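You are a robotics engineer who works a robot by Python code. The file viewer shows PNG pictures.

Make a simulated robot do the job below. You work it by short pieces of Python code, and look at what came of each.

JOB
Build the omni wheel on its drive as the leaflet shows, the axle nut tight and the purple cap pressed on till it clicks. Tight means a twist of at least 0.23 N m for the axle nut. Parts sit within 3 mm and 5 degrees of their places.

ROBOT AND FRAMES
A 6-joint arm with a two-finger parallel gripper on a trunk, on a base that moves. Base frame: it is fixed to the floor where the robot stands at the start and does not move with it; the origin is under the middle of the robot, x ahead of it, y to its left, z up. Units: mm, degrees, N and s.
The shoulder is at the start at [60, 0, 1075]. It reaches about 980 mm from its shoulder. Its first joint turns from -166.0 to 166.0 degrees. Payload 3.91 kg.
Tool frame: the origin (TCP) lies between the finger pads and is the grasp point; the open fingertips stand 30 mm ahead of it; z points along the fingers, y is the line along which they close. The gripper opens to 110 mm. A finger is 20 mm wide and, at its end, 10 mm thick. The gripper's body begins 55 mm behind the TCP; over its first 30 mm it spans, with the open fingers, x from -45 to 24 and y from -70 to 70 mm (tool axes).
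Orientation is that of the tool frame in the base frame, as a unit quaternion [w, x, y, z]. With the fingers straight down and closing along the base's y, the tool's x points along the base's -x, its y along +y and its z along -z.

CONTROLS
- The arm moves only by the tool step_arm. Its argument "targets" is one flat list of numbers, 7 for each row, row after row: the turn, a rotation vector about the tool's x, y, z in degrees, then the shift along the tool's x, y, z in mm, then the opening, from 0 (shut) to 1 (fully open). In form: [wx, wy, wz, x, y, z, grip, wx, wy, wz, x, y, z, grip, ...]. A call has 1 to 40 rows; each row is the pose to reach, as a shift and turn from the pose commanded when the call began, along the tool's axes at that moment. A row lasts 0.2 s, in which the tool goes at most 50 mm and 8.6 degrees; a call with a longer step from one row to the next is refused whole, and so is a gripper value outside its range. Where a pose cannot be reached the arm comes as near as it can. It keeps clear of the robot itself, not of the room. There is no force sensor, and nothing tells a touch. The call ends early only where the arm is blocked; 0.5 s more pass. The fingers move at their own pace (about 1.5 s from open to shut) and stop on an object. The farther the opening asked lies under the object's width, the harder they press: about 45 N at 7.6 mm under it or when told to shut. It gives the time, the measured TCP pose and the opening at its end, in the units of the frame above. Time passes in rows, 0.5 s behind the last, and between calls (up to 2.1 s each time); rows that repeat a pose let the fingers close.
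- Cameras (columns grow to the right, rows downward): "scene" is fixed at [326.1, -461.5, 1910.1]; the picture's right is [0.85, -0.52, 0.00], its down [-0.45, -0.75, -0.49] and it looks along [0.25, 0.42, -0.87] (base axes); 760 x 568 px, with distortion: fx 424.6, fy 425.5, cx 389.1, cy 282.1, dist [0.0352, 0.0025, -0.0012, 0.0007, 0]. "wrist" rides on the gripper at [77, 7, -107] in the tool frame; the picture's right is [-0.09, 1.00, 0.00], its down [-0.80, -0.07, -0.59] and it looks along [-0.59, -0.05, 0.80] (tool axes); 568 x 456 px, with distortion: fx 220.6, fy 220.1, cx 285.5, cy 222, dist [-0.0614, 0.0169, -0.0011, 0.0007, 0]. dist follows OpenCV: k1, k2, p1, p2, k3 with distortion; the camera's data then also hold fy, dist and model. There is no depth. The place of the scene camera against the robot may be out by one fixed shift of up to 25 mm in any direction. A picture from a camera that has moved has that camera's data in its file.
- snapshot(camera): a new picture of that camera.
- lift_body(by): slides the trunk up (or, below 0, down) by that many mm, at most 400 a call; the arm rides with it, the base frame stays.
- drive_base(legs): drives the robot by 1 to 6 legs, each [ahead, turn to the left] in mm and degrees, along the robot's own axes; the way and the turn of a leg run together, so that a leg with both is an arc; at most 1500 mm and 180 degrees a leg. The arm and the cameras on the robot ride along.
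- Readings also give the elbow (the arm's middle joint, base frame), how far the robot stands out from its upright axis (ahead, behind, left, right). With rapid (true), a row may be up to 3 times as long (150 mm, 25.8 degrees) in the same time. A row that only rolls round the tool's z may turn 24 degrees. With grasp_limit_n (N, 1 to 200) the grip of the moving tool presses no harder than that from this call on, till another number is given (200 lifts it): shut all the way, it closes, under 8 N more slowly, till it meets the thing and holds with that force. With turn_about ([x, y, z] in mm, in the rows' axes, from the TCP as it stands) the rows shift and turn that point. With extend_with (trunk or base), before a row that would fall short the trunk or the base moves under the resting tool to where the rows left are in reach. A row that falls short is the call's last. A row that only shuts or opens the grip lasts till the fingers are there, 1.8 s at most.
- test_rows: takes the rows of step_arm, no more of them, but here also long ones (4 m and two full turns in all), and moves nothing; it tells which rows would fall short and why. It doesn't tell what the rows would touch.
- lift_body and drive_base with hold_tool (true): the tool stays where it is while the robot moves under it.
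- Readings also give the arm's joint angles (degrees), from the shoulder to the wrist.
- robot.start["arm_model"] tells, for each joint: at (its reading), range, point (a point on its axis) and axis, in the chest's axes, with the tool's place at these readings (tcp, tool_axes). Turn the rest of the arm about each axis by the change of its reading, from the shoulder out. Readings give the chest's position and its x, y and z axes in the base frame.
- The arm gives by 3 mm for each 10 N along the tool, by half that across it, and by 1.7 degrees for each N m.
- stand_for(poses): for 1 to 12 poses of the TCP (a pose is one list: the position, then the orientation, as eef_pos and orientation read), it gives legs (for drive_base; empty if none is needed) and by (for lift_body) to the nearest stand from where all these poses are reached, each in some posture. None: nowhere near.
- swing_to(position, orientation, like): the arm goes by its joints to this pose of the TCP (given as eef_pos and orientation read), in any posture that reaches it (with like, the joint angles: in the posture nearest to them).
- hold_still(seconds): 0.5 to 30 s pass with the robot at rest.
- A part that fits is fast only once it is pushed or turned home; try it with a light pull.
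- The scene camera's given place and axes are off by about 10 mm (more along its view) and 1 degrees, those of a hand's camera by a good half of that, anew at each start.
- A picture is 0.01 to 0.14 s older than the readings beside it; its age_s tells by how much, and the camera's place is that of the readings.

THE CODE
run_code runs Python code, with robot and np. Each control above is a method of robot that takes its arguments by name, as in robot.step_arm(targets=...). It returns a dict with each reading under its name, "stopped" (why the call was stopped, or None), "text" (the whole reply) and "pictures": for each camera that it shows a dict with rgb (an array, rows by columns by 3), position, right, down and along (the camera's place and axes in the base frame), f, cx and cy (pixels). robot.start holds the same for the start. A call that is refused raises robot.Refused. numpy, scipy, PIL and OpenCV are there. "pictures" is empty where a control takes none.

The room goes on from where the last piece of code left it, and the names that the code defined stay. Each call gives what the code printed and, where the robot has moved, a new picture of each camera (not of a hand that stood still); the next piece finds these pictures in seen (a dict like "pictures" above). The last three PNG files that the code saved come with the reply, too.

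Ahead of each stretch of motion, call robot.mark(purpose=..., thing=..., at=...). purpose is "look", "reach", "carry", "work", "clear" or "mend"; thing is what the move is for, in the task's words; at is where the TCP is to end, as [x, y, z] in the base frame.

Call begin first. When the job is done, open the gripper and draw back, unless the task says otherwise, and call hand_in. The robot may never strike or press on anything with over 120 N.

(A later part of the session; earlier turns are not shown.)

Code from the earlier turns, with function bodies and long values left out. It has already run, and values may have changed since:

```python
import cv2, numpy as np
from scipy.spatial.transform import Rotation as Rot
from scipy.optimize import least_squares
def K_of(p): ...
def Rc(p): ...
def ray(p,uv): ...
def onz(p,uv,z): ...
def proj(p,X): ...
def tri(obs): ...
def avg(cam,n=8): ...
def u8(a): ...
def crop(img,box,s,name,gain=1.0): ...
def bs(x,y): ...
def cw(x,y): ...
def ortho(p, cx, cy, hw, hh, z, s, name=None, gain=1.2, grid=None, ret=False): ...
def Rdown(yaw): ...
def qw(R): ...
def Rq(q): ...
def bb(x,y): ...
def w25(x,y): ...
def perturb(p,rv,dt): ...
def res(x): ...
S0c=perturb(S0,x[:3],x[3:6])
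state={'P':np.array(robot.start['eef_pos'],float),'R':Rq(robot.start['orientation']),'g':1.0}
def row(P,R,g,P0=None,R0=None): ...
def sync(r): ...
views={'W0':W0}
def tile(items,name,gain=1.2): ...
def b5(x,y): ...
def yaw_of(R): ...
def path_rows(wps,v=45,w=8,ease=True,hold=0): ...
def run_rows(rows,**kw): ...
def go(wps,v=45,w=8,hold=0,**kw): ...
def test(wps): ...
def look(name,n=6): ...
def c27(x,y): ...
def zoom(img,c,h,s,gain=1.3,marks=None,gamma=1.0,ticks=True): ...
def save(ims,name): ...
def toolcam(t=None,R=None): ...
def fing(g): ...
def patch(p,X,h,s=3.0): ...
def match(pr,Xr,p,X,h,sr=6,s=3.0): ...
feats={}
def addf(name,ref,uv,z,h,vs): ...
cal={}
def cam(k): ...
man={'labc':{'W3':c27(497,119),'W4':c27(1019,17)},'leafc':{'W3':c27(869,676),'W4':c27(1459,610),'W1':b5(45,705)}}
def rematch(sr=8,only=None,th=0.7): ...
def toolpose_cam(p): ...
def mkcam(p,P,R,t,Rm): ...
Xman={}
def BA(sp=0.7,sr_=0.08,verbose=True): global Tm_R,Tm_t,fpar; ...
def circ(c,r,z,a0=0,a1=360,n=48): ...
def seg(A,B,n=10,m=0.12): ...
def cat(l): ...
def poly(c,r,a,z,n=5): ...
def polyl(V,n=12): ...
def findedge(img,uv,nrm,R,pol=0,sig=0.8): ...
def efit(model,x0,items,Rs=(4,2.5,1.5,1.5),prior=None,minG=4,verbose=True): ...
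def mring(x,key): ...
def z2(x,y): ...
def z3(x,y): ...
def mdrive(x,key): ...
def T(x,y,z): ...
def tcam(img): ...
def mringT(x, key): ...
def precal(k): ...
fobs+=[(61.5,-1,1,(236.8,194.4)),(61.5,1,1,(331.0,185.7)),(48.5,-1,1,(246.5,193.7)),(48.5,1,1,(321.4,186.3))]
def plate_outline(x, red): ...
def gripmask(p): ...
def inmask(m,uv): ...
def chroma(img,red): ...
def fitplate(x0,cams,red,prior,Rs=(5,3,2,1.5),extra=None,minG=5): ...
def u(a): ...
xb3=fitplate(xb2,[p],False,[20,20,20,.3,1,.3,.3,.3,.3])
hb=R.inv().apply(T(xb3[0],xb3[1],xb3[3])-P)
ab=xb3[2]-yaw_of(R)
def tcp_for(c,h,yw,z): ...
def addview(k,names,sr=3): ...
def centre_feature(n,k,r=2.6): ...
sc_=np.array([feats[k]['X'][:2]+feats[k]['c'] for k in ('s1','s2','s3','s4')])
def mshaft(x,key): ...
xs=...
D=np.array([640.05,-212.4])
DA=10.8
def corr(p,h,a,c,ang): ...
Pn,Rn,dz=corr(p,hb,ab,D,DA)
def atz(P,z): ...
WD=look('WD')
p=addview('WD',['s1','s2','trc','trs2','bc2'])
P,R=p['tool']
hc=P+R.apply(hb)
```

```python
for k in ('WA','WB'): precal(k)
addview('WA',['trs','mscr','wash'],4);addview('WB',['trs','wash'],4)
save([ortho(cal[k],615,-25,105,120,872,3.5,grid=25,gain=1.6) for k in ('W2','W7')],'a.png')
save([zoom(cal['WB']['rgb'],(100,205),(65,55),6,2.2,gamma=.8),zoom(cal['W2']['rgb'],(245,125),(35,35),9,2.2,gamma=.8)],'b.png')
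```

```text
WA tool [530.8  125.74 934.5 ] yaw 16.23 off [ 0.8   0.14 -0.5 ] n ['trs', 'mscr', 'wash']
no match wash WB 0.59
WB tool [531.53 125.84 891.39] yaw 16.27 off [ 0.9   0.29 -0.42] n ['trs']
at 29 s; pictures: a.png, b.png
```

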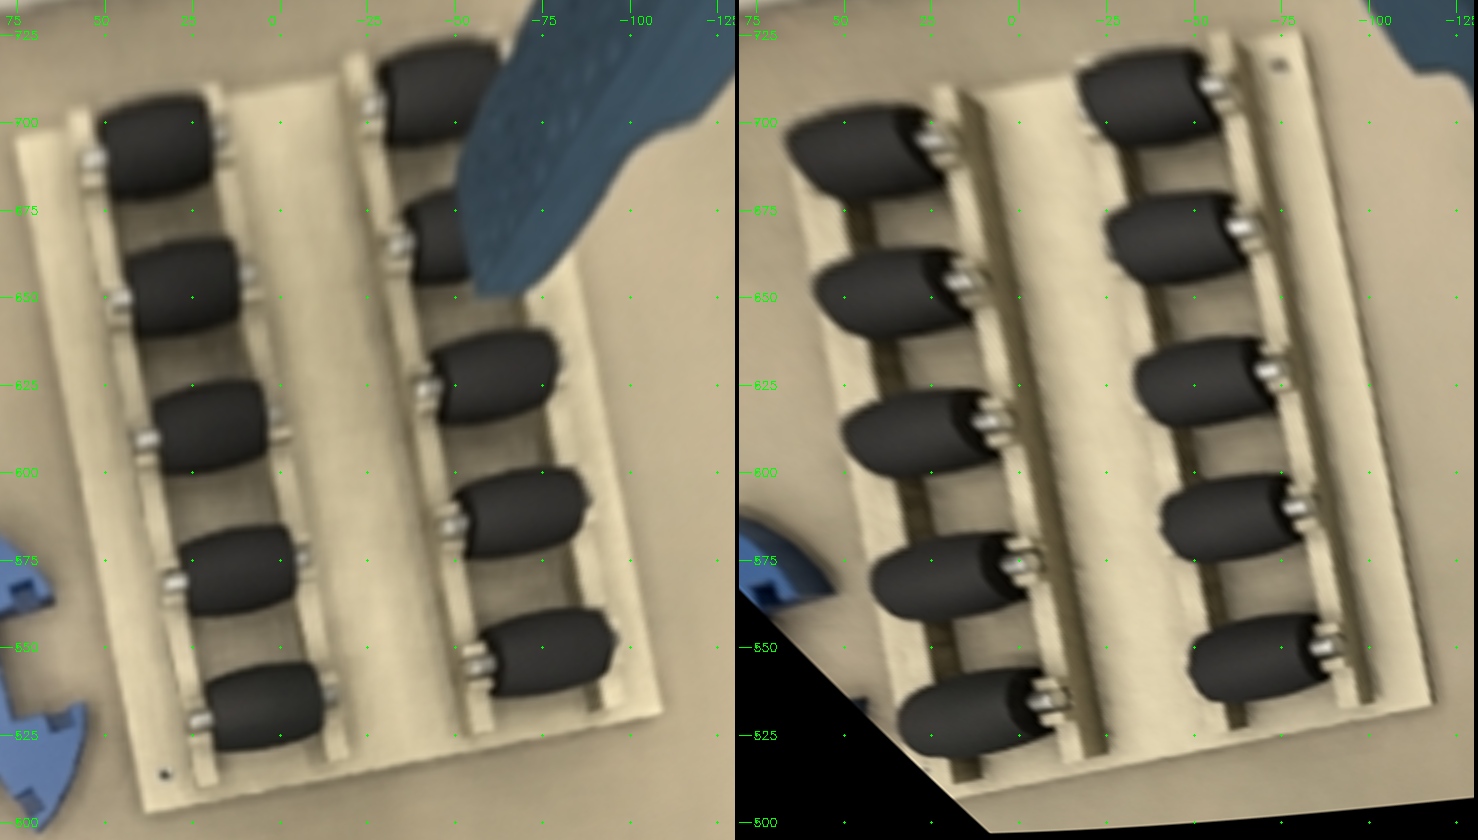

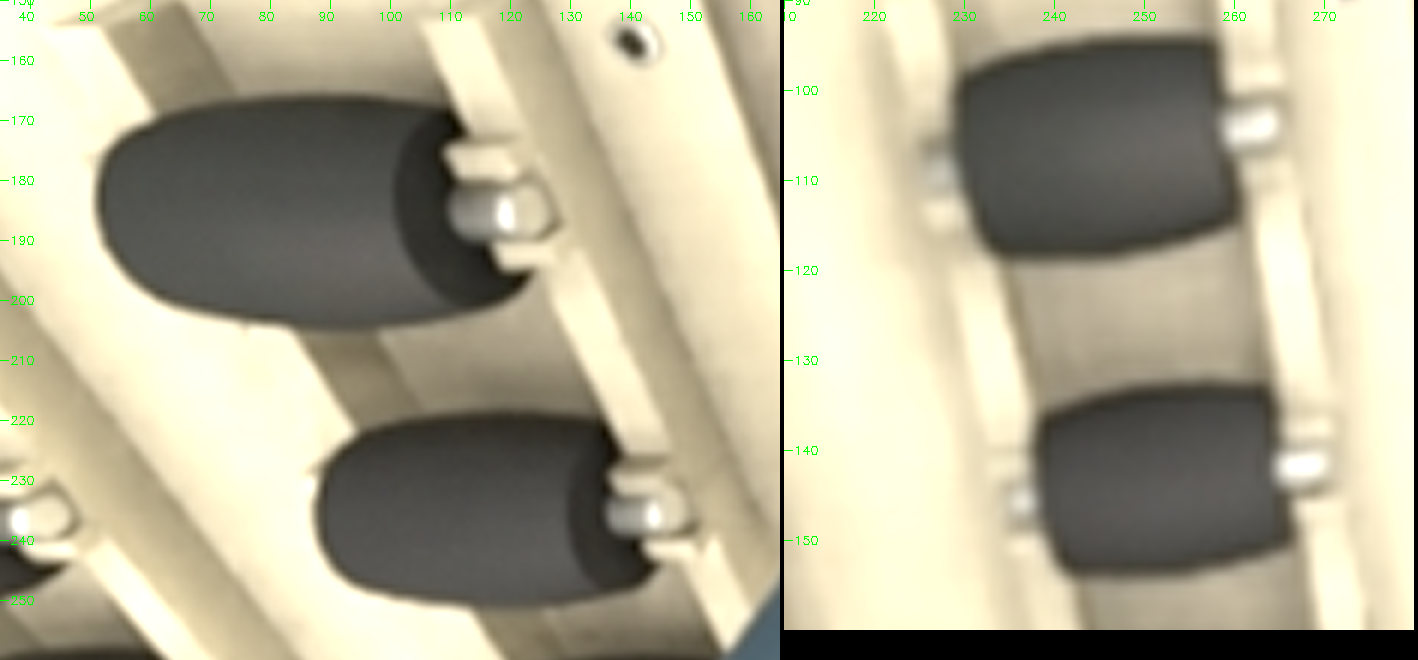

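```python
SS,PH=np.meshgrid(np.linspace(-1,1,21),np.radians(np.arange(0,360,4.)));SS=SS.ravel();PH=PH.ravel()
def barrel(x,s,ph):
    # x: cx,cy,cz,theta(axis dir),L/2,r0,re,tilt
    tl=np.radians(x[7]) if len(x)>7 else 0
    a=np.r_[u(x[3])*np.cos(tl),np.sin(tl)];b=np.r_[u(x[3]+90),0];c=np.cross(a,b)
    r=x[5]-(x[5]-x[6])*s*s
    return np.asarray(x[:3])+np.outer(s*x[4],a)+np.outer(r*np.cos(ph),b)+np.outer(r*np.sin(ph),c)
def silh(x,p,n=40):
    uv=proj(p,barrel(x,SS,PH));h=cv2.convexHull(uv.astype(np.float32),returnPoints=False).ravel()
    Q=uv[h];d=np.linalg.norm(np.roll(Q,-1,0)-Q,axis=1);cs=np.r_[0,np.cumsum(d)];t=np.linspace(0,cs[-1],n,endpoint=False)
    i=np.searchsorted(cs,t,side='right')-1;f=(t-cs[i])/np.maximum(d[i],1e-9);j=(i+1)%len(h)
    tg=Q[j]-Q[i];tg/=np.linalg.norm(tg,axis=1)[:,None];nr=np.c_[tg[:,1],-tg[:,0]]
    nr*=np.sign(((Q[i]-Q.mean(0))*nr).sum(1))[:,None]
    return h[i],h[j],f,nr
def fitroller(x0,cams,prior,Rs=(4,2.5,1.5),verbose=True,minG=8,mask=True):
    x0=np.array(x0,float);x=x0.copy()
    ms=[gripmask(p) for p in cams]
    def pts(x,i,j,f): return barrel(x,SS[i],PH[i])*(1-f)[:,None]+barrel(x,SS[j],PH[j])*f[:,None]
    for R in Rs:
        data=[]
        for p,m in zip(cams,ms):
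            i,j,f,nr=silh(x,p);X=pts(x,i,j,f);uv=proj(p,X)
            o,G=findedge(p['rgb'].astype(np.float32).mean(2),uv,nr,R,1)
            ok=(G>minG)
            if mask: ok&=inmask(m,uv)&inmask(m,uv+nr*3)
            # leave out the end face that looks at the camera (pin and rail hide it)
            sg=np.sign(np.dot(p['position'][:2]-x[:2],u(x[3])));side=abs(np.dot(p['position'][:2]-x[:2],u(x[3])))
            if side>25: ok&=~((SS[i]*sg>0.95)&(SS[j]*sg>0.95))
            data.append((p,i,j,f,nr,ok,uv+nr*o[:,None]))
        def res(x,raw=False):
            r=[((proj(p,pts(x,i,j,f))-q)*nr).sum(1)[ok] for p,i,j,f,nr,ok,q in data]
            return r if raw else np.r_[np.concatenate(r)/0.3,(x-x0)/np.array(prior)]
        x=least_squares(res,x,loss='cauchy',f_scale=1.5).x
    if verbose: print('roller',x,[int(d[5].sum()) for d in data],[round(float(np.median(np.abs(r))),2) if len(r) else None for r in res(x,True)])
    fitroller.pts=lambda k:[(proj(data[k][0],pts(x,*data[k][1:4]))[data[k][5]],(255,0,0)),(data[k][6][data[k][5]],(0,255,0))]
    return x
rol0=[(532,4.5),(571.5,12),(611,19.5),(651,27),(690.5,34.5),(547,-73),(586.5,-65.5),(626,-58),(666,-50.5),(705.5,-43)]
rol=[]
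for i,(a,b) in enumerate(rol0):
    ks=['W2','W7','W8','W9','WA']+(['WB'] if i in (0,1,5,6) else [])
    if i in (3,4,8,9): ks=['W2','W7','W8','W9']
    rol.append(fitroller([a,b,873,101,15,12,10],[cal[k] for k in ks],[10,10,10,5,2,2,2]))
    if i==0: save([zoom(cal[k]['rgb'],proj(cal[k],rol[0][:3]),42,4,1.8,fitroller.pts(n)) for n,k in enumerate(ks) if k in ('W2','W7','WA','WB')],'a.png')
rol=np.array(rol)
```

```text
roller [532.03   5.88 875.84 101.06  15.24  11.81   9.77] [32, 28, 8, 0, 30, 29] [0.16, 0.11, 0.12, None, 0.12, 0.13]
roller [570.17  13.19 875.95 101.03  15.15  11.82   9.69] [32, 27, 21, 0, 27, 29] [0.12, 0.11, 0.12, None, 0.13, 0.1]
roller [610.34  20.73 876.32 101.15  14.84  11.68   9.74] [31, 28, 27, 4, 6] [0.06, 0.11, 0.12, 0.15, 0.07]
roller [649.2   27.86 877.07 100.67  14.32  11.67   9.78] [32, 27, 25, 14] [0.09, 0.14, 0.13, 0.19]
roller [687.67  34.91 877.92 101.83  13.82  11.67   9.76] [32, 30, 28, 26] [0.1, 0.09, 0.16, 0.1]
roller [547.33 -72.83 876.01 100.82  15.14  11.8    9.74] [32, 27, 27, 18, 25, 0] [0.14, 0.06, 0.11, 0.14, 0.11, None]
roller [586.5  -65.01 875.99 101.05  15.04  11.76   9.8 ] [31, 27, 27, 25, 30, 15] [0.11, 0.08, 0.18, 0.16, 0.13, 0.14]
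roller [624.75 -57.65 875.95 100.87  15.16  11.75   9.76] [25, 30, 30, 26, 30] [0.07, 0.11, 0.1, 0.22, 0.15]
roller [664.43 -50.73 877.17 101.03  14.75  11.7    9.84] [8, 29, 27, 25] [0.08, 0.14, 0.14, 0.09]
roller [703.15 -43.36 877.59 101.    14.65  11.63   9.67] [17, 30, 30, 13] [0.08, 0.11, 0.15, 0.22]
at 29 s; pictures: a.png
```

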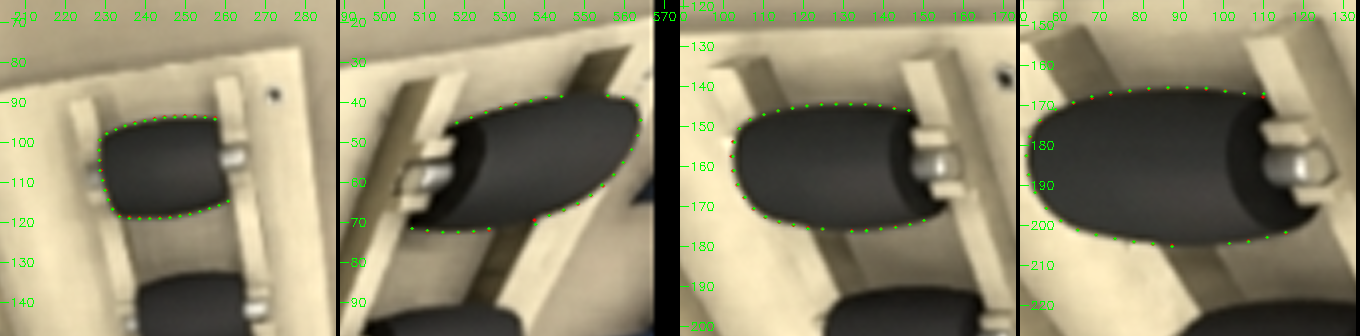

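```python
def sideview(img,xp,name=None,s=7,y0=-80,y1=80,z0=-62,z1=36,gain=2.2):
    tc=toolcam();ys=np.arange(y0,y1,1/s);zs=np.arange(z0,z1,1/s);Y,Z=np.meshgrid(ys,zs)
    uv=proj(tc,np.stack([np.full(Y.shape,xp),Y,Z],-1).reshape(-1,3)).reshape(*Y.shape,2).astype(np.float32)
    im=np.ascontiguousarray(u8(cv2.remap(img.astype(np.float32),uv[...,0],uv[...,1],cv2.INTER_CUBIC)*gain))
    for y in range(int(y0),int(y1),10):
        cv2.putText(im,str(y),(int((y-y0)*s)-8,12),0,.4,(0,255,0))
        for z in range(-60,int(z1),10): cv2.circle(im,(int((y-y0)*s),int((z-z0)*s)),1,(0,255,0),-1)
    for z in range(-60,int(z1),10): cv2.putText(im,str(z),(2,int((z-z0)*s)+4),0,.4,(0,255,0))
    return im
save(sideview(views['W4']['rgb'],9.9,s=9),'a.png')
p=cal['WB'];xb3=fitplate(xb3,[p],False,[20,20,20,.3,.3,.3,.3,.3,.3],Rs=(2,1.5))
def local(p,c,ang,z,r0,r1,t0,t1,s,gain=2.2):
    rs=np.arange(r1,r0,-1/s);ts=np.arange(t1,t0,-1/s);Tt,Rr=np.meshgrid(ts,rs)
    X=np.asarray(c)[:2]+Rr[...,None]*u(ang)+Tt[...,None]*u(ang+90)
    uv=proj(p,np.dstack([X,np.full(Rr.shape,z)]).reshape(-1,3)).reshape(*Rr.shape,2).astype(np.float32)
    im=np.ascontiguousarray(u8(cv2.remap(p['rgb'].astype(np.float32),uv[...,0],uv[...,1],cv2.INTER_CUBIC)*gain))
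    for r in range(int(np.ceil(r0/4)*4),int(r1),4):
        cv2.putText(im,str(r),(2,int((r1-r)*s)+4),0,.4,(0,255,0))
        for t in range(int(np.ceil(t0/4)*4),int(t1),4): cv2.circle(im,(int((t1-t)*s),int((r1-r)*s)),1,(0,255,0),-1)
    for t in range(int(np.ceil(t0/4)*4),int(t1),4): cv2.putText(im,str(t),(int((t1-t)*s)-8,12),0,.4,(0,255,0))
    return im
save([local(p,xb3,xb3[2]+72*k,xb3[3],30,62,-27,27,14) for k in (2,3)],'b.png')
print(p['position'],xb3)
```

```text
fit [535.23 114.06  -1.91 869.3   11.06  59.18  15.92  35.26  16.47] n [73, 29] mad [0.13, 0.21]
[452.78 111.14 992.73] [535.23 114.06  -1.91 869.3   11.06  59.18  15.92  35.26  16.47]
at 29 s; pictures: a.png, b.png
```

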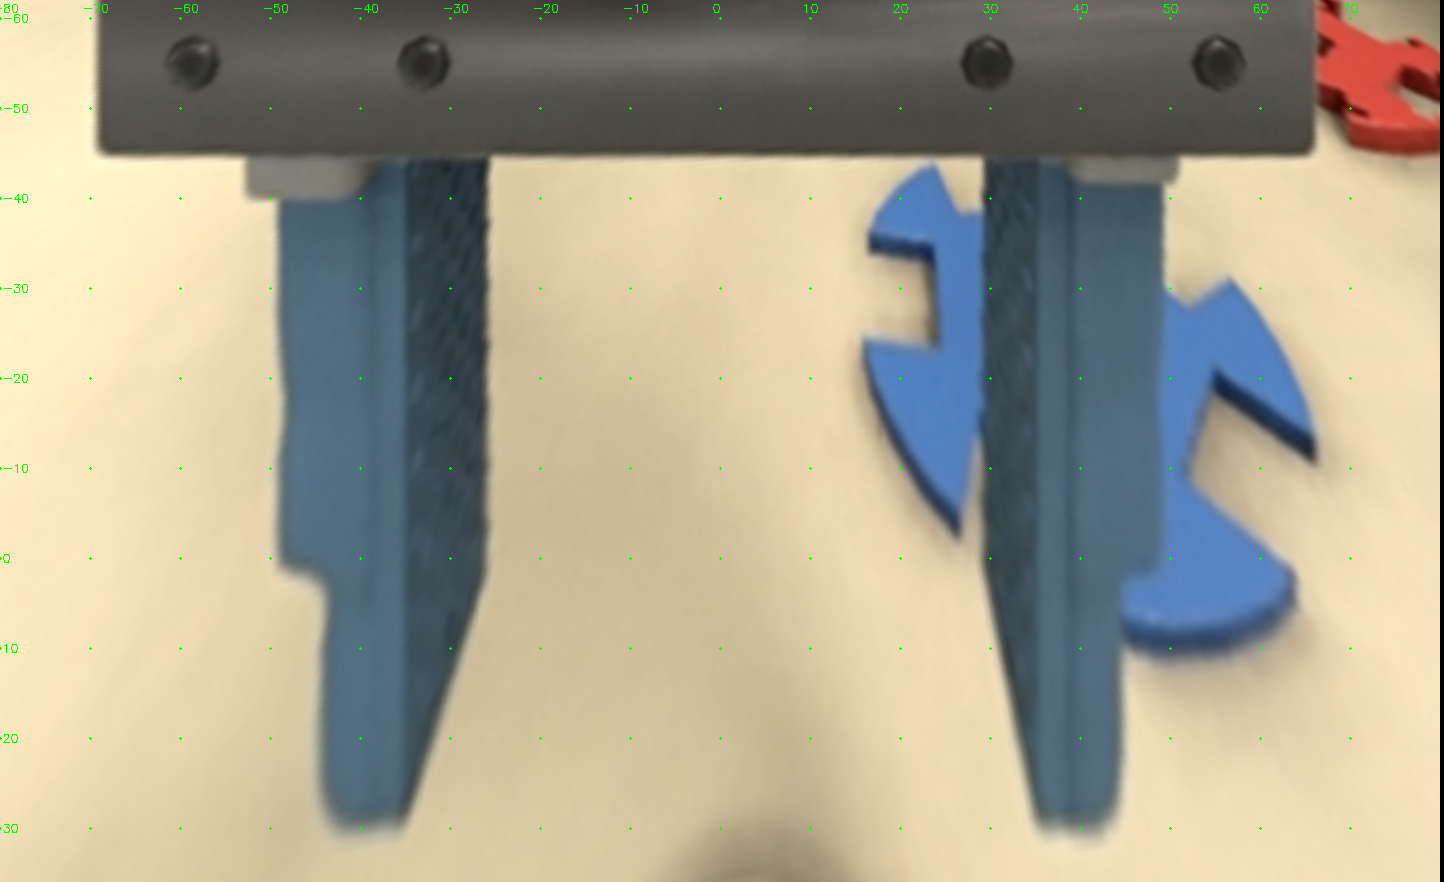

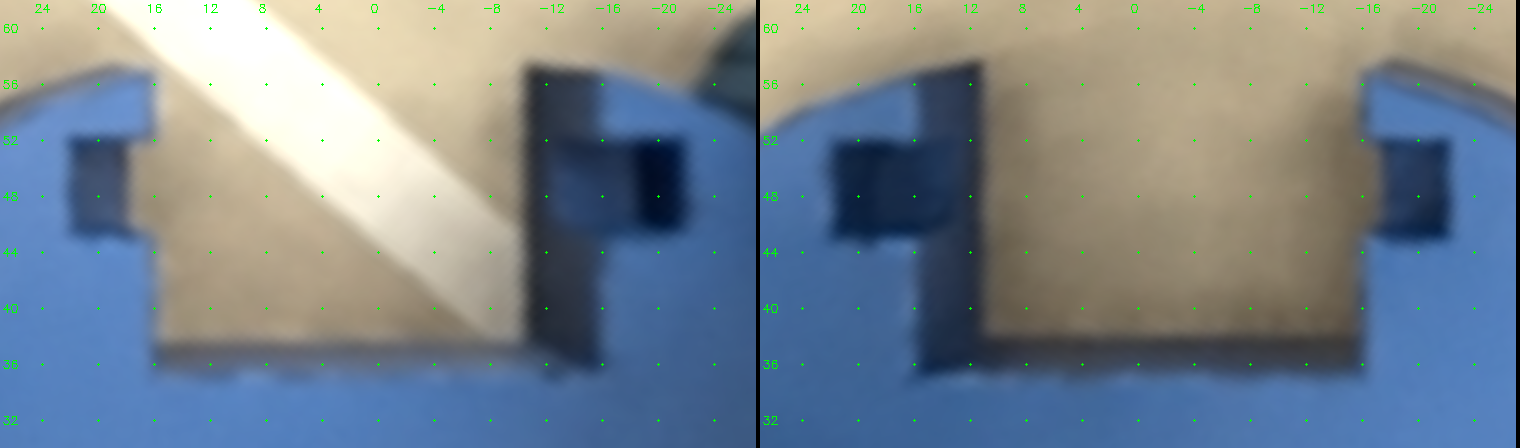

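```python
def yaw_near(R,ref): return (yaw_of(R)-ref+180)%360-180+ref
def flow_rows(wps,w=8.0,acc=22.0,vend=4.0):
    """wps: (P,yaw,g,v,rad): rounded polyline, fingers down; v = mm per row on the leg that leads to it"""
    y0=yaw_near(state['R'],state.get('yaw',0));tilt=state['R']*Rdown(y0).inv()
    Q=[np.r_[state['P'],y0,state['g']]];V=[0];Rad=[0]
    for wp in wps:
        Q.append(np.r_[wp[0],Q[-1][3] if wp[1] is None else wp[1],Q[-1][4] if wp[2] is None else wp[2]]);V.append(wp[3] if len(wp)>3 else 45);Rad.append(wp[4] if len(wp)>4 else 0)
    Rad[-1]=0;pts_=[Q[0]];vs=[V[1]]
    for i in range(1,len(Q)):
        L=max(np.linalg.norm(Q[i][:3]-Q[i-1][:3]),1e-6);f=min(Rad[i]/L,0.5);A=Q[i]+(Q[i-1]-Q[i])*f;S=pts_[-1]
        for t in np.linspace(0,1,60)[1:]: pts_.append(S+(A-S)*t);vs.append(V[i])
        if f>0:
            L2=max(np.linalg.norm(Q[i+1][:3]-Q[i][:3]),1e-6);B=Q[i]+(Q[i+1]-Q[i])*min(Rad[i]/L2,0.5)
            for t in np.linspace(0,1,30)[1:]: pts_.append((1-t)**2*A+2*t*(1-t)*Q[i]+t*t*B);vs.append(max(V[i],V[i+1]))
    Z=np.array(pts_);d=np.maximum(np.linalg.norm(np.diff(Z[:,:3],axis=0),axis=1),1e-6);dy=np.abs(np.diff(Z[:,3]))
    v=np.minimum(np.array(vs[1:],float),w*d/np.maximum(dy,1e-9));v[0]=min(v[0],6);v[-1]=min(v[-1],vend)
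    for i in range(1,len(v)): v[i]=min(v[i],np.sqrt(v[i-1]**2+2*acc*d[i]))
    for i in range(len(v)-2,-1,-1): v[i]=min(v[i],np.sqrt(v[i+1]**2+2*acc*d[i]))
    t=np.r_[0,np.cumsum(d/v)];n=max(int(np.ceil(t[-1])),1);ts=np.linspace(0,t[-1],n+1)[1:]
    Y=np.stack([np.interp(ts,t,Z[:,k]) for k in range(5)],1)
    return [(y[:3],Rdown(y[3]),float(np.clip(y[4],0,1))) for y in Y],Y[-1,3]
def flow(wps,pre=None,hold=1,post=None,dry=False,**kw):
    """pre: list of grip values done in place first; post: likewise after"""
    rows=[];g0=state['g']
    for g in (pre or []): rows.append((state['P'].copy(),state['R'],g));state['g']=g
    rr,y=flow_rows(wps);state['g']=g0;rows+=rr+[rr[-1]]*hold
    for g in (post or []): rows.append((rr[-1][0],rr[-1][1],g))
    if dry: return rows
    state['yaw']=y;print(len(rows),'rows');return run_rows(rows,**kw)
state['yaw']=28.7
def lookc(name):
    p=look(name);p['op']=state['r']['opening'];return precal(name)
def look2(name):
    p=lookc(name);views.pop(name);return p   # not part of the bundle
# leaflet lean
for al in (55,60,65,70,75): print(al,proj(S0c,T(799,-167,859)+315*np.r_[u(11)*np.cos(np.radians(al)),np.sin(np.radians(al))]))
off=np.array([1.1,0.3,-0.2])
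P=state['P'].copy()
go([(atz(P,938.5),state['R'],None,3),(atz(P,938.5),state['R'],0.96)])
PE=look2('WE')
xe=fitplate(np.r_[D,10.6,917.5,xb3[4:]],[PE],False,[20,20,20,5,.3,.05,.05,.05,.05],Rs=(3,2,1.5))
robot.mark(purpose='reach',thing='roller 1 of 5 for the blue plate',at=[547.3,-72.8,904.3])
c=rol[5][:2]
flow([(atz(P,1022),None,0.96,35,18),(T(590,-135,1022),-30,0.5,45,40),(T(*c,975)-off,-75,30/110,45,20),(T(*c,926)-off,-79,30/110,25)])
p=look2('R1a')
xr1=fitroller(np.r_[rol[5][:2],876,101,15.1,11.8,9.75],[p],[5,5,.3,3,.1,.1,.1])
print(p['tool'][0],yaw_of(p['tool'][1]))
save(zoom(p['rgb'],(285,185),(110,80),6,1.8,fitroller.pts(0)),'a.png')
```

```text
55 [549.8  214.17]
60 [545.52 215.67]
65 [540.42 218.1 ]
70 [534.51 221.49]
75 [527.81 225.84]
cmd [ 633.13 -202.8   938.5 ] yaw 28.74 meas-cmd [2.07 0.1  0.  ] rot [-0.03 -0.36 -0.14] open 105.6 j [57.2, 27.9, 0.0, 113.8, 0.2, 38.1, -60.6] stop None
fit [ 641.45 -213.26   10.59  917.67   10.81   59.16   15.99   35.29   16.43] n [64, 21] mad [0.15, 0.34]
19 rows
cmd [546.23 -73.13 926.2 ] yaw -79.00 meas-cmd [ 0.87  0.23 -0.3 ] rot [0.15 0.18 0.12] open 30.1 j [46.4, 16.4, 0.0, 137.8, 0.0, 25.9, 58.0] stop None
roller [546.63 -72.18 876.   100.88  15.11  11.79   9.75] [25] [0.07]
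[546.34 -72.49 925.39] -79.00863856930165
at 34 s; pictures: scene, wrist, a.png
```

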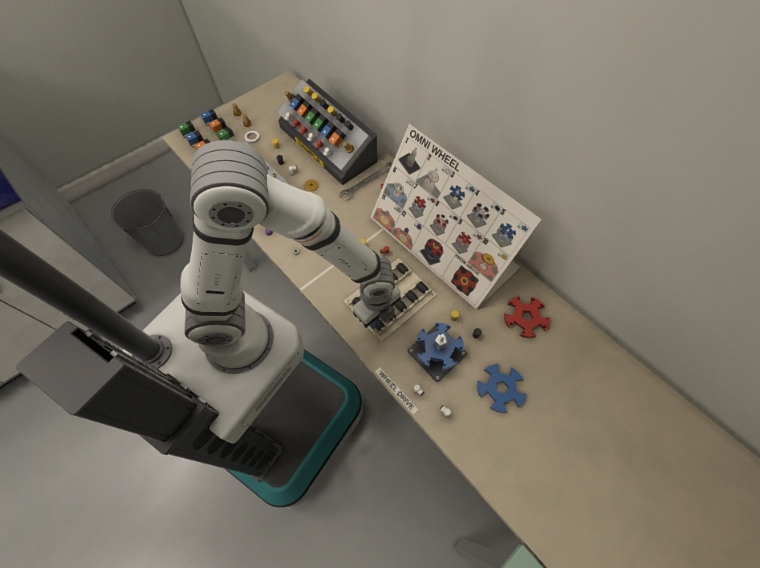

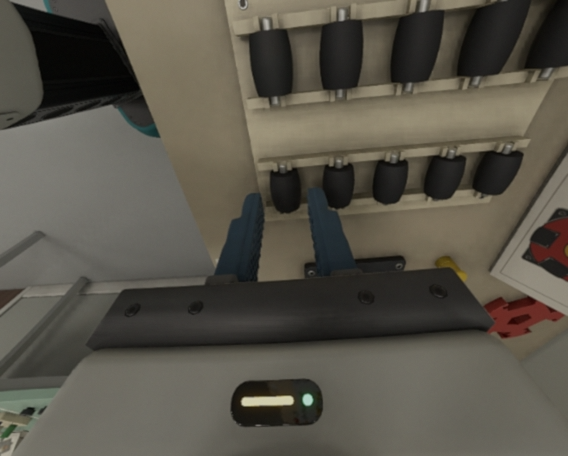

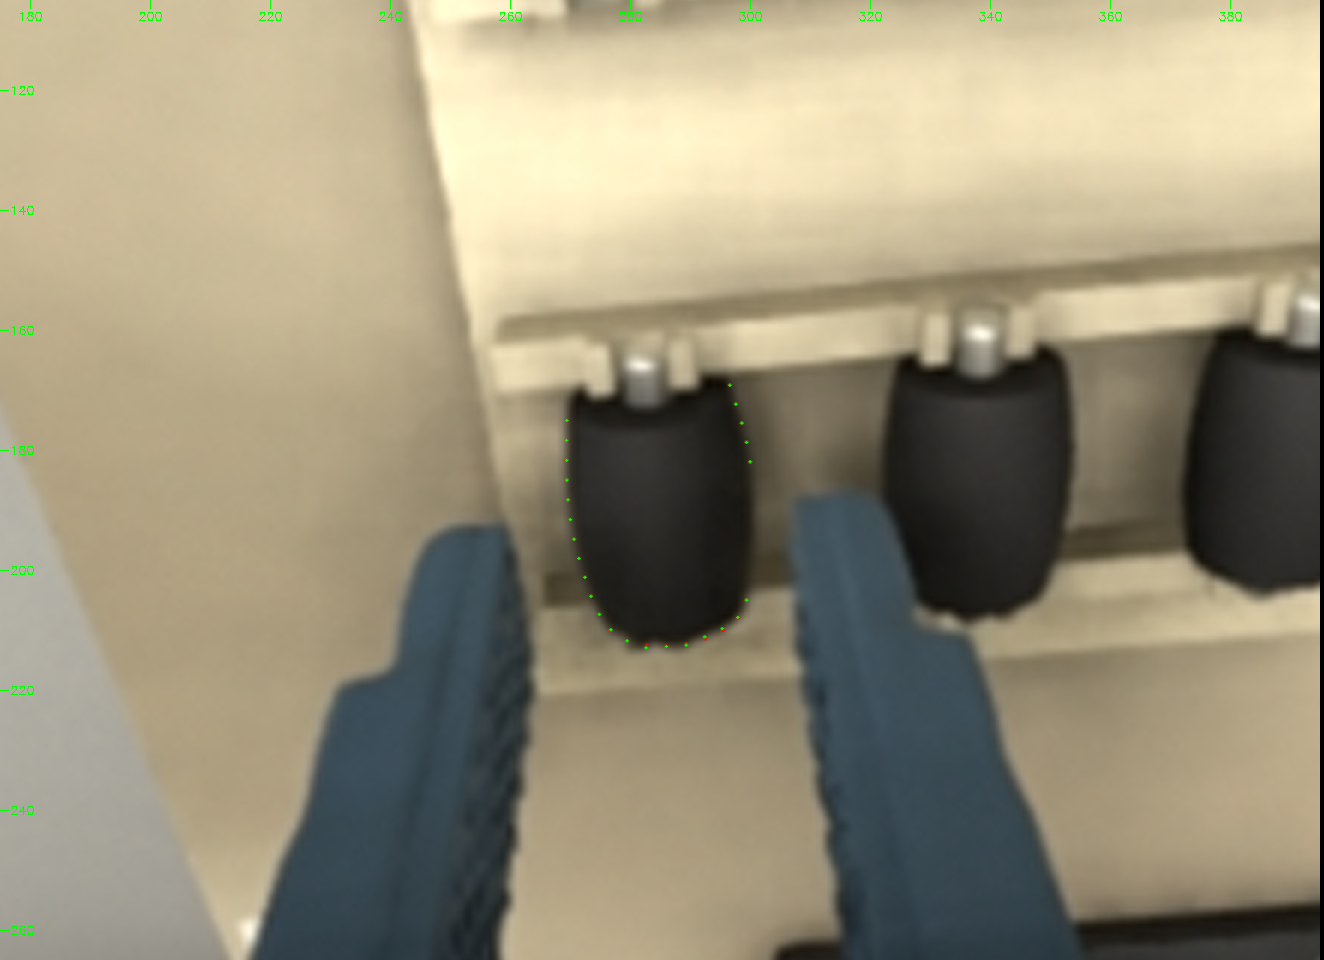

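```python
views['R1a']=dict(cal['R1a'])
for key in ('position','right','down','along'): views['R1a'][key]=seen['wrist'][key]
fobs+=[(30.1,-1,1,(259.3,192.4)),(30.1,1,1,(307.3,187.4))]
def rollerobs(i,k):
    x=fitroller(np.r_[rol[i][:2],876,101,15.1,11.8,9.75],[cal[k]],[5,5,.01,.5,.05,.1,.1],verbose=False)
    return proj(cal[k],x[:3])
for i,ks in ((0,['W2','W7','WA','WB','R1a']),(1,['W2','W7','WA','WB','R1a']),(2,['W2','W7','W8']),(5,['W2','W7','W8','WA','R1a']),(6,['W2','W7','W8','W9','WA']),(7,['W7','W8','W9','WA','R1a']),(8,['W7','W8','W9','R1a']),(9,['W7','W8','R1a'])):
    man['rol%d'%i]={k:rollerobs(i,k) for k in ks}
man.pop('leafc');feats.pop('bc1');feats.pop('studtop')
feats['trs']['vs'].append('R1a');feats['s2']['vs'].append('R1a');feats['s3']['vs'].append('R1a')
rematch(3,only=['R1a']);BA()
for n in Xman: print(n,Xman[n])
```

```text
no match trs R1a 0.37
mount [  80.03    7.64 -101.31] [-0.3  -0.06  0.64] finger [-0.07  1.   -0.02] sd [0.52 0.23 0.69 0.07 0.12 0.06 0.13 0.19 0.3 ] cost 23.98221265548166
W0 [ 0.46 -0.03 -0.14  0.01 -0.03  0.01] | vs cmd  vs eef [ 0.31  0.42 -0.44] vs cam [ 0.61 -0.48  0.16]
W1 [-0.27 -0.01  0.18  0.    0.   -0.04] | vs cmd  vs eef [ 0.09 -0.31 -0.19] vs cam [-0.63  0.29  0.55]
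W2 [-0.03 -0.02 -0.08 -0.02  0.    0.01] | vs cmd [ 1.17 -0.12 -0.56] vs eef [-0.73 -0.22  0.24] vs cam [ 0.66  0.17 -0.41]
W3 [ 0.27  0.33 -0.36  0.01 -0.01 -0.01] | vs cmd [ 0.73 -0.64  0.12] vs eef [ 0.23  1.06 -0.08] vs cam [ 0.3  -0.4  -0.63]
W4 [0.01 0.33 0.51 0.01 0.01 0.02] | vs cmd [ 1.43 -0.27  0.4 ] vs eef [0.37 0.33 0.7 ] vs cam [-0.35  0.34  0.32]
W5 [ 0.43 -0.48 -0.39 -0.02  0.02  0.07] | vs cmd [ 1.16  0.2  -0.39] vs eef [-0.04 -0.6  -0.49] vs cam [ 0.89 -0.37 -0.3 ]
W7 [-0.34  0.38  0.03  0.   -0.   -0.01] | vs cmd [ 1.24  0.34 -0.35] vs eef [-0.26  0.24  0.15] vs cam [-0.42  0.53 -0.08]
W8 [-0.3  -0.54  0.56 -0.01 -0.01  0.  ] | vs cmd [1.1  0.55 0.04] vs eef [-0.5  -1.05  0.14] vs cam [-0.1  -0.04  0.98]
W9 [ 0.25  0.15 -0.64  0.02  0.   -0.04] | vs cmd [1.29 0.78 0.25] vs eef [ 0.44 -0.57 -0.45] vs cam [ 0.07  0.87 -0.83]
WA [ 0.22  0.46  0.09 -0.01  0.    0.04] | vs cmd [ 1.03  0.17 -0.22] vs eef [-0.17 -0.02 -0.52] vs cam [0.61 0.95 0.7 ]
WB [-0.31 -0.13 -0.08  0.    0.   -0.  ] | vs cmd [ 1.06  0.24 -0.33] vs eef [-0.52 -0.21 -0.12] vs cam [-0.1  -0.04 -0.03]
WC [-1.05 -0.82  0.17 -0.01  0.02 -0.02] | vs cmd [ 0.55  0.98 -0.29] vs eef [-1.19 -0.55 -0.79] vs cam [-0.9  -1.09  1.13]
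WD [-0.01  0.6  -0.23  0.01 -0.   -0.02] | vs cmd [ 1.63  0.85 -0.14] vs eef [-0.24  0.75 -0.14] vs cam [ 0.22  0.45 -0.31]
R1a [ 0.53 -0.3   0.35 -0.01 -0.01 -0.01] | vs cmd [ 0.64  0.35 -0.45] vs eef [-0.23  0.11 -0.15] vs cam [ 1.29 -0.71  0.86]
finger res [-0.53  0.09  0.47 -0.21  0.09 -0.23  0.01  0.18 -0.15 -0.14  0.17  0.13 -0.08  0.01 -0.05 -0.34 -0.   -0.01 -0.09  0.07 -0.31 -0.2  -0.3   0.34  0.3  -0.16
 -0.04  0.48]
big []
labc [ 522.44 -306.94  858.88]
leafc [ 798.67 -166.62  862.74]
rol0 [531.98   5.95 876.2 ]
rol1 [570.11  13.33 876.28]
rol2 [610.4   21.26 876.06]
rol5 [547.29 -72.6  876.09]
rol6 [586.45 -64.91 876.18]
rol7 [624.65 -57.41 876.14]
rol8 [665.01 -49.59 876.12]
rol9 [704.49 -41.87 875.77]
at 34 s; pictures: none, as the robot has not moved
```

```python
RC={i:Xman['rol%d'%i][:2].copy() for i in (0,1,2,5,6,7,8,9)}
RC[3]=RC[2]+u(11)*40;RC[4]=RC[2]+u(11)*80
ZR=876.1;RSH=[15.1,11.8,9.75]
off=np.array([0.8,0.35,-0.35])
Pg=T(*RC[5],ZR-2+30)-off
flow([(Pg,-79,None,10)],hold=1,post=[0.0],grasp_limit_n=15)
def inhand_roller(p,zc=ZR):
    P,R=p['tool'];c=P+R.apply([0,0,28])
    x=fitroller(np.r_[c[:2],zc,yaw_of(R)+180,RSH],[p],[5,5,.05,3,.05,.1,.1],Rs=(3,2,1.5),mask=False)
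    return x
p=look2('R1b');x=inhand_roller(p);P,R=p['tool'];print(P,R.inv().apply(x[:3]-P),x[3]-yaw_of(R)-180)
save(zoom(p['rgb'],(285,200),(45,40),10,2.2,fitroller.pts(0),gamma=.8),'a.png')
```

```text
5 rows
cmd [546.49 -72.95 904.45] yaw -79.00 meas-cmd [2.01 1.15 0.25] rot [0.15 0.18 0.2 ] open 22.8 j [46.4, 19.8, 0.0, 138.1, 0.0, 22.2, 58.0] stop None
roller [547.4  -71.38 876.1  101.85  15.1   11.77   9.78] [21] [0.14]
[547.58 -71.39 904.65] [-0.01 -0.07 28.55] 0.7709254413424844
at 36 s; pictures: scene, wrist, a.png
```

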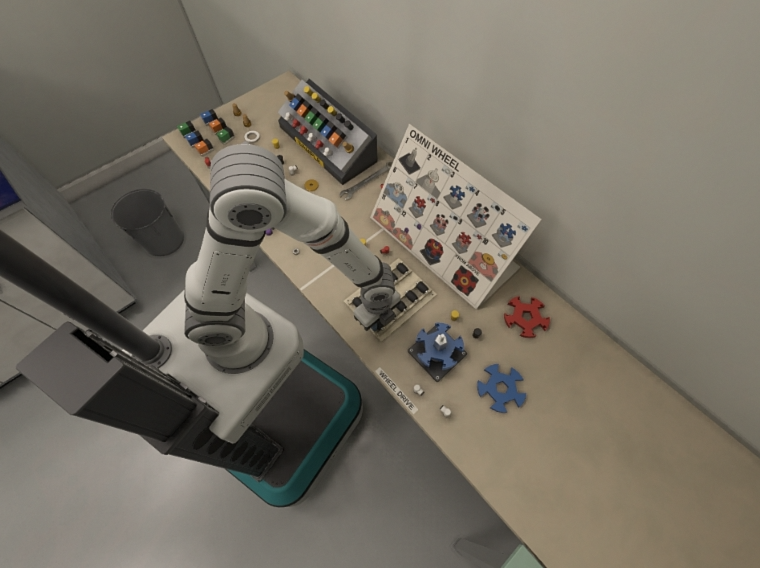

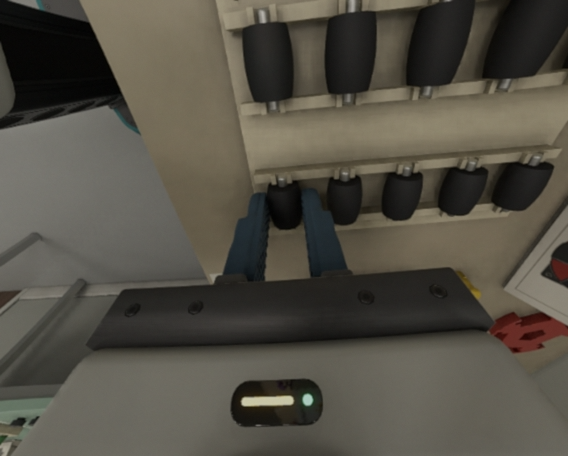

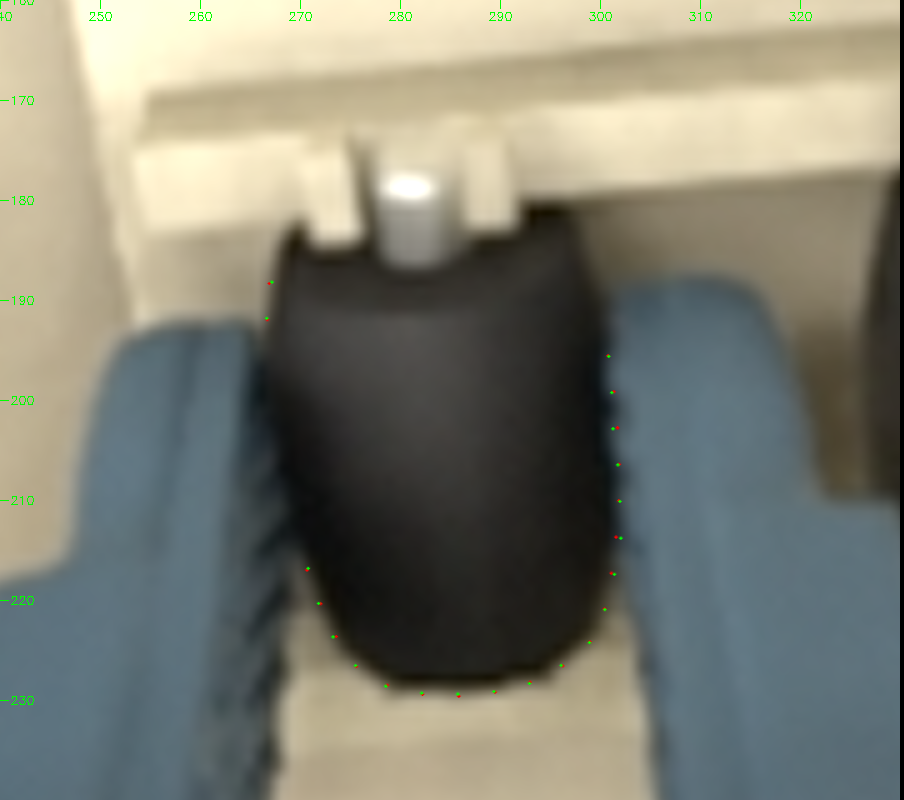

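```python
views['R1b']=dict(cal['R1b'])
ZP=917.6;PA=10.6;RS=48.65;DP=np.array([640.5,-212.6])
def seat(a): return DP+u(a)*RS
off=np.array([1.3,0.6,-0.2])
s=seat(PA);yw=PA-90
robot.mark(purpose='carry',thing='roller 1 of 5 into the blue plate',at=[float(s[0]),float(s[1]),948])
P=state['P'].copy()
flow([(atz(P,960),None,None,25,25),(T(670,-135,990),None,None,45,40),(T(*s,990)-off,yw,None,40,18),(T(*s,ZP+13+28.2)-off,yw,None,18)])
views.pop('R1b')
p=look2('R1c')
def hullmask(p,sets,dil=2):
    m=np.ones(p['rgb'].shape[:2],np.uint8)
    for X in sets: cv2.fillConvexPoly(m,cv2.convexHull(np.round(proj(p,X)).astype(np.int32)),0)
    return cv2.erode(m,np.ones((2*dil+1,2*dil+1),np.uint8)).astype(bool)
def rollerpts(c,th):
    x=np.r_[c,th,RSH];pin=barrel(np.r_[c,th,21.3,3.2,3.2],SS,PH)
    return [barrel(x,SS,PH),pin]
def occl(ztop,placed,held=None):
    sets=[np.vstack([poly(D,16.2,DA,ztop),poly(D,16.2,DA,954)]),np.vstack([circ(D,5.5,954)[0],circ(D,5.5,981)[0]])]
    for c,th in placed: sets+=rollerpts(c,th)
    if held is not None: sets+=rollerpts(*held)
    cache={}
    def ex(X,p,kind):
        if id(p) not in cache: cache[id(p)]=hullmask(p,sets)
        return inmask(cache[id(p)],proj(p,X))
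    return ex
PSH=np.array([11.0,59.16,15.97,35.27,16.47])
def measure_place(p,red,zp,pa,a,placed,zh=28.2,name='a.png',zs=.3):
    P,R=p['tool'];P=P.copy();yw=yaw_of(R);c=P+R.apply([0,0,zh])
    xr=fitroller(np.r_[c,yw+180,RSH],[p],[3,3,.02,2,.05,.1,.1],Rs=(3,2,1.5),mask=False,minG=3)
    mk=fitroller.pts(0)
    xp=fitplate(np.r_[DP,pa,zp,PSH],[p],red,[5,5,5,zs,.1,.03,.03,.03,.03],Rs=(4,2.5,1.5),extra=occl(zp,placed,(xr[:3],xr[3])),minG=4)
    an=a+xp[2]-pa;s=xp[:2]+u(an)*RS;e=s-xr[:2]
    print('tool',P,'off',P-p['cmd'][0],'roller in hand',R.inv().apply(xr[:3]-P),'yaw in hand %.2f'%((xr[3]-yw+90)%180-90))
    print('needs radial %.2f axial %.2f yaw %.2f'%(e@u(an),e@u(an+90),(an-yw)%180-90),'height of axis over plate %.1f'%(xr[2]-xp[3]))
    save(zoom(p['rgb'],(285,190),(150,100),5,1.9,fitplate.pts(0)+mk,gamma=.85),name)
    return e,(an-yw)%180-90,xp,xr
e,dyw,xp,xr=measure_place(p,False,ZP,PA,PA,[])
```

```text
10 rows
cmd [ 687.02 -204.25  959.  ] yaw -79.40 meas-cmd [ 0.28  1.15 -0.7 ] rot [-0.07 -0.09 -0.05] open 22.7 j [54.2, 31.0, 0.0, 103.9, 0.0, 45.1, 50.6] stop None
roller [ 686.86 -202.52  930.19  100.78   15.11   11.81    9.81] [26] [0.13]
fit [ 639.06 -212.73   10.79  917.22   10.96   59.15   15.99   35.27   16.47] n [37, 17] mad [0.16, 0.23]
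tool [ 687.15 -202.84  958.39] off [ 0.13  1.41 -0.61] roller in hand [ 0.38 -0.17 28.2 ] yaw in hand 0.15
needs radial -0.22 axial -1.08 yaw 0.16 height of axis over plate 13.0
at 38 s; pictures: scene, wrist, a.png
```

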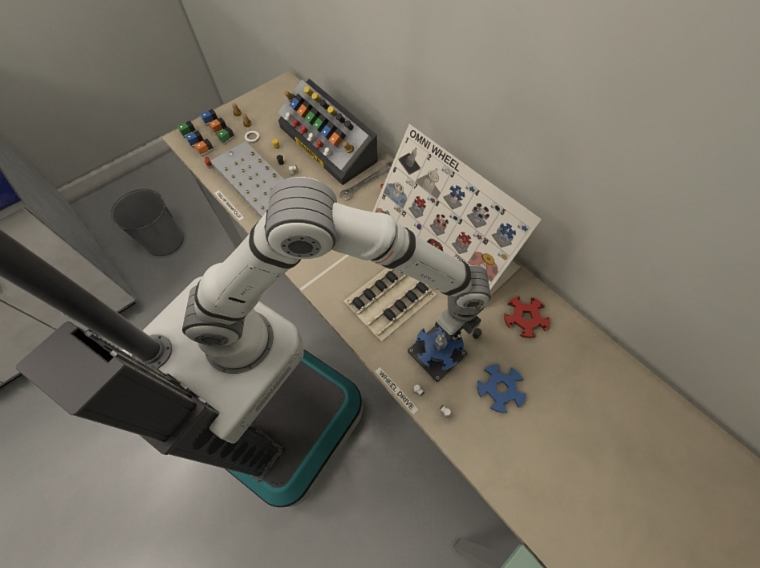

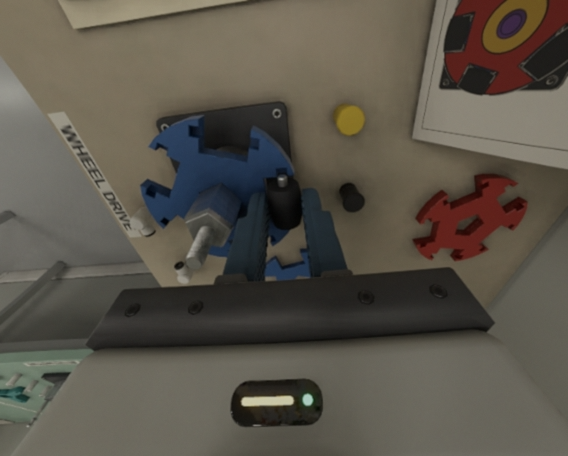

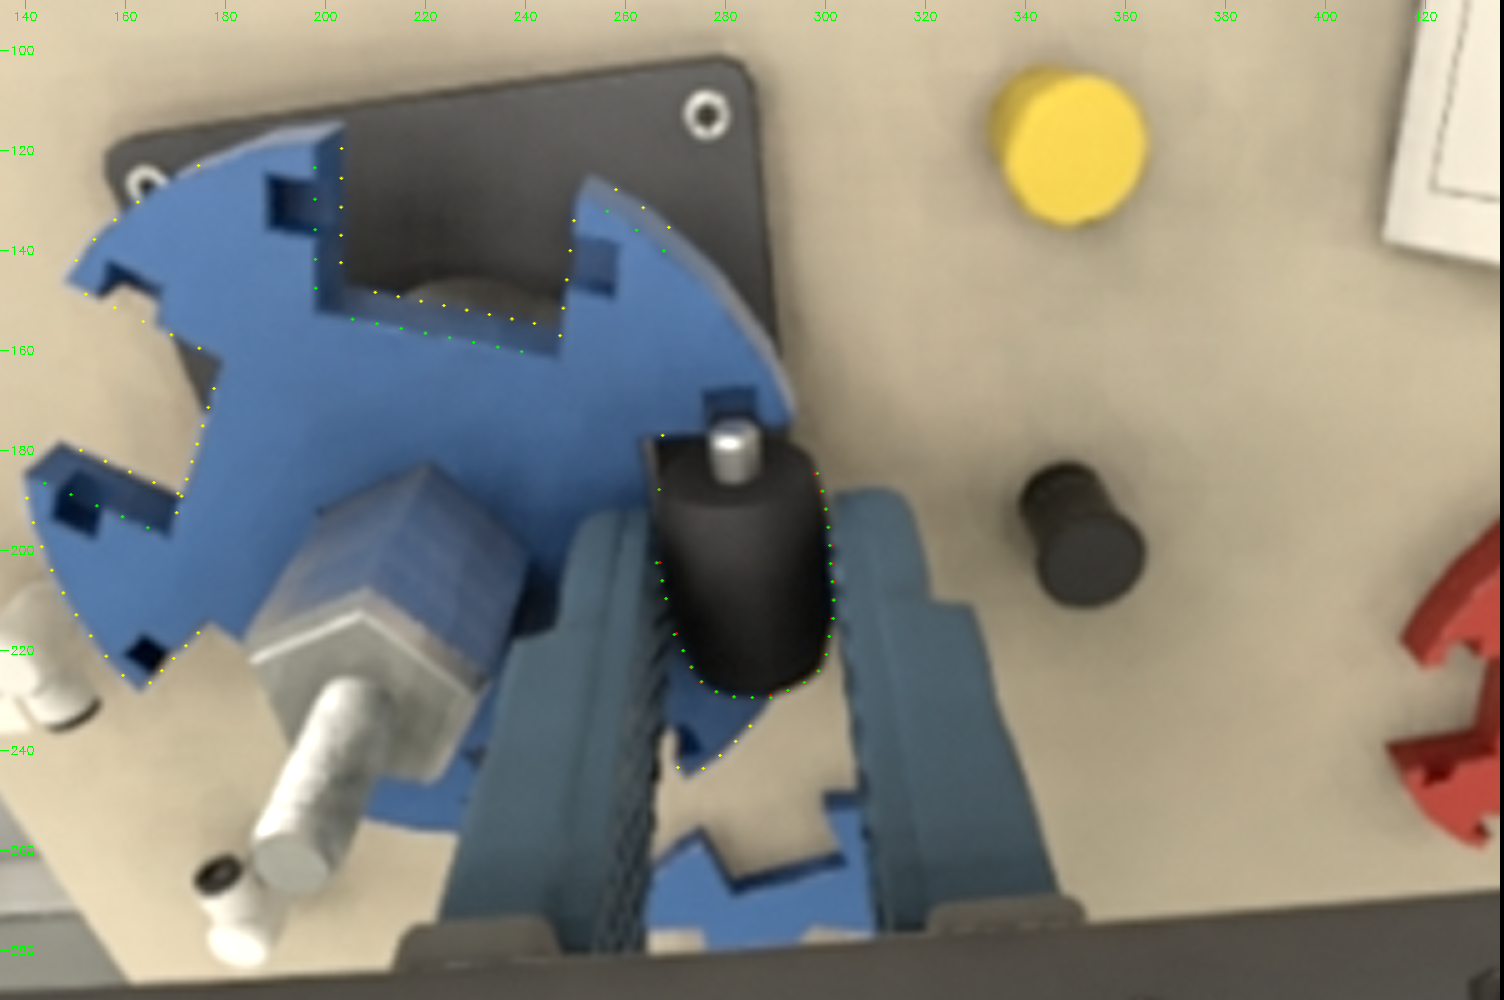

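```python
P=state['P'].copy();Pn=P+np.r_[e*0.9,0];yw=state['yaw']+dyw
flow([(Pn+[0,0,-1],yw,None,2),(Pn+[0,0,-10.5],yw,None,4)],hold=0)
p=look2('R1d');e2,dyw2,xp,xr=measure_place(p,False,ZP,PA,PA,[])
```

```text
4 rows
cmd [ 687.01 -205.24  948.5 ] yaw -79.24 meas-cmd [1.79 2.24 4.  ] rot [-0.15 -0.18 -0.21] open 22.8 j [54.3, 31.8, 0.0, 104.0, 0.0, 44.2, 50.6] stop None
roller [ 687.07 -201.71  923.84  101.09   15.1    11.85   10.56] [25] [0.13]
fit [ 638.7  -212.12   11.71  917.29   10.93   59.17   15.98   35.25   16.47] n [31, 16] mad [0.42, 0.32]
tool [ 687.41 -202.31  952.04] off [0.41 2.93 3.54] roller in hand [ 0.65 -0.27 28.2 ] yaw in hand 0.54
needs radial -0.82 axial -0.37 yaw 1.16 height of axis over plate 6.6
at 40 s; pictures: scene, wrist, a.png
```

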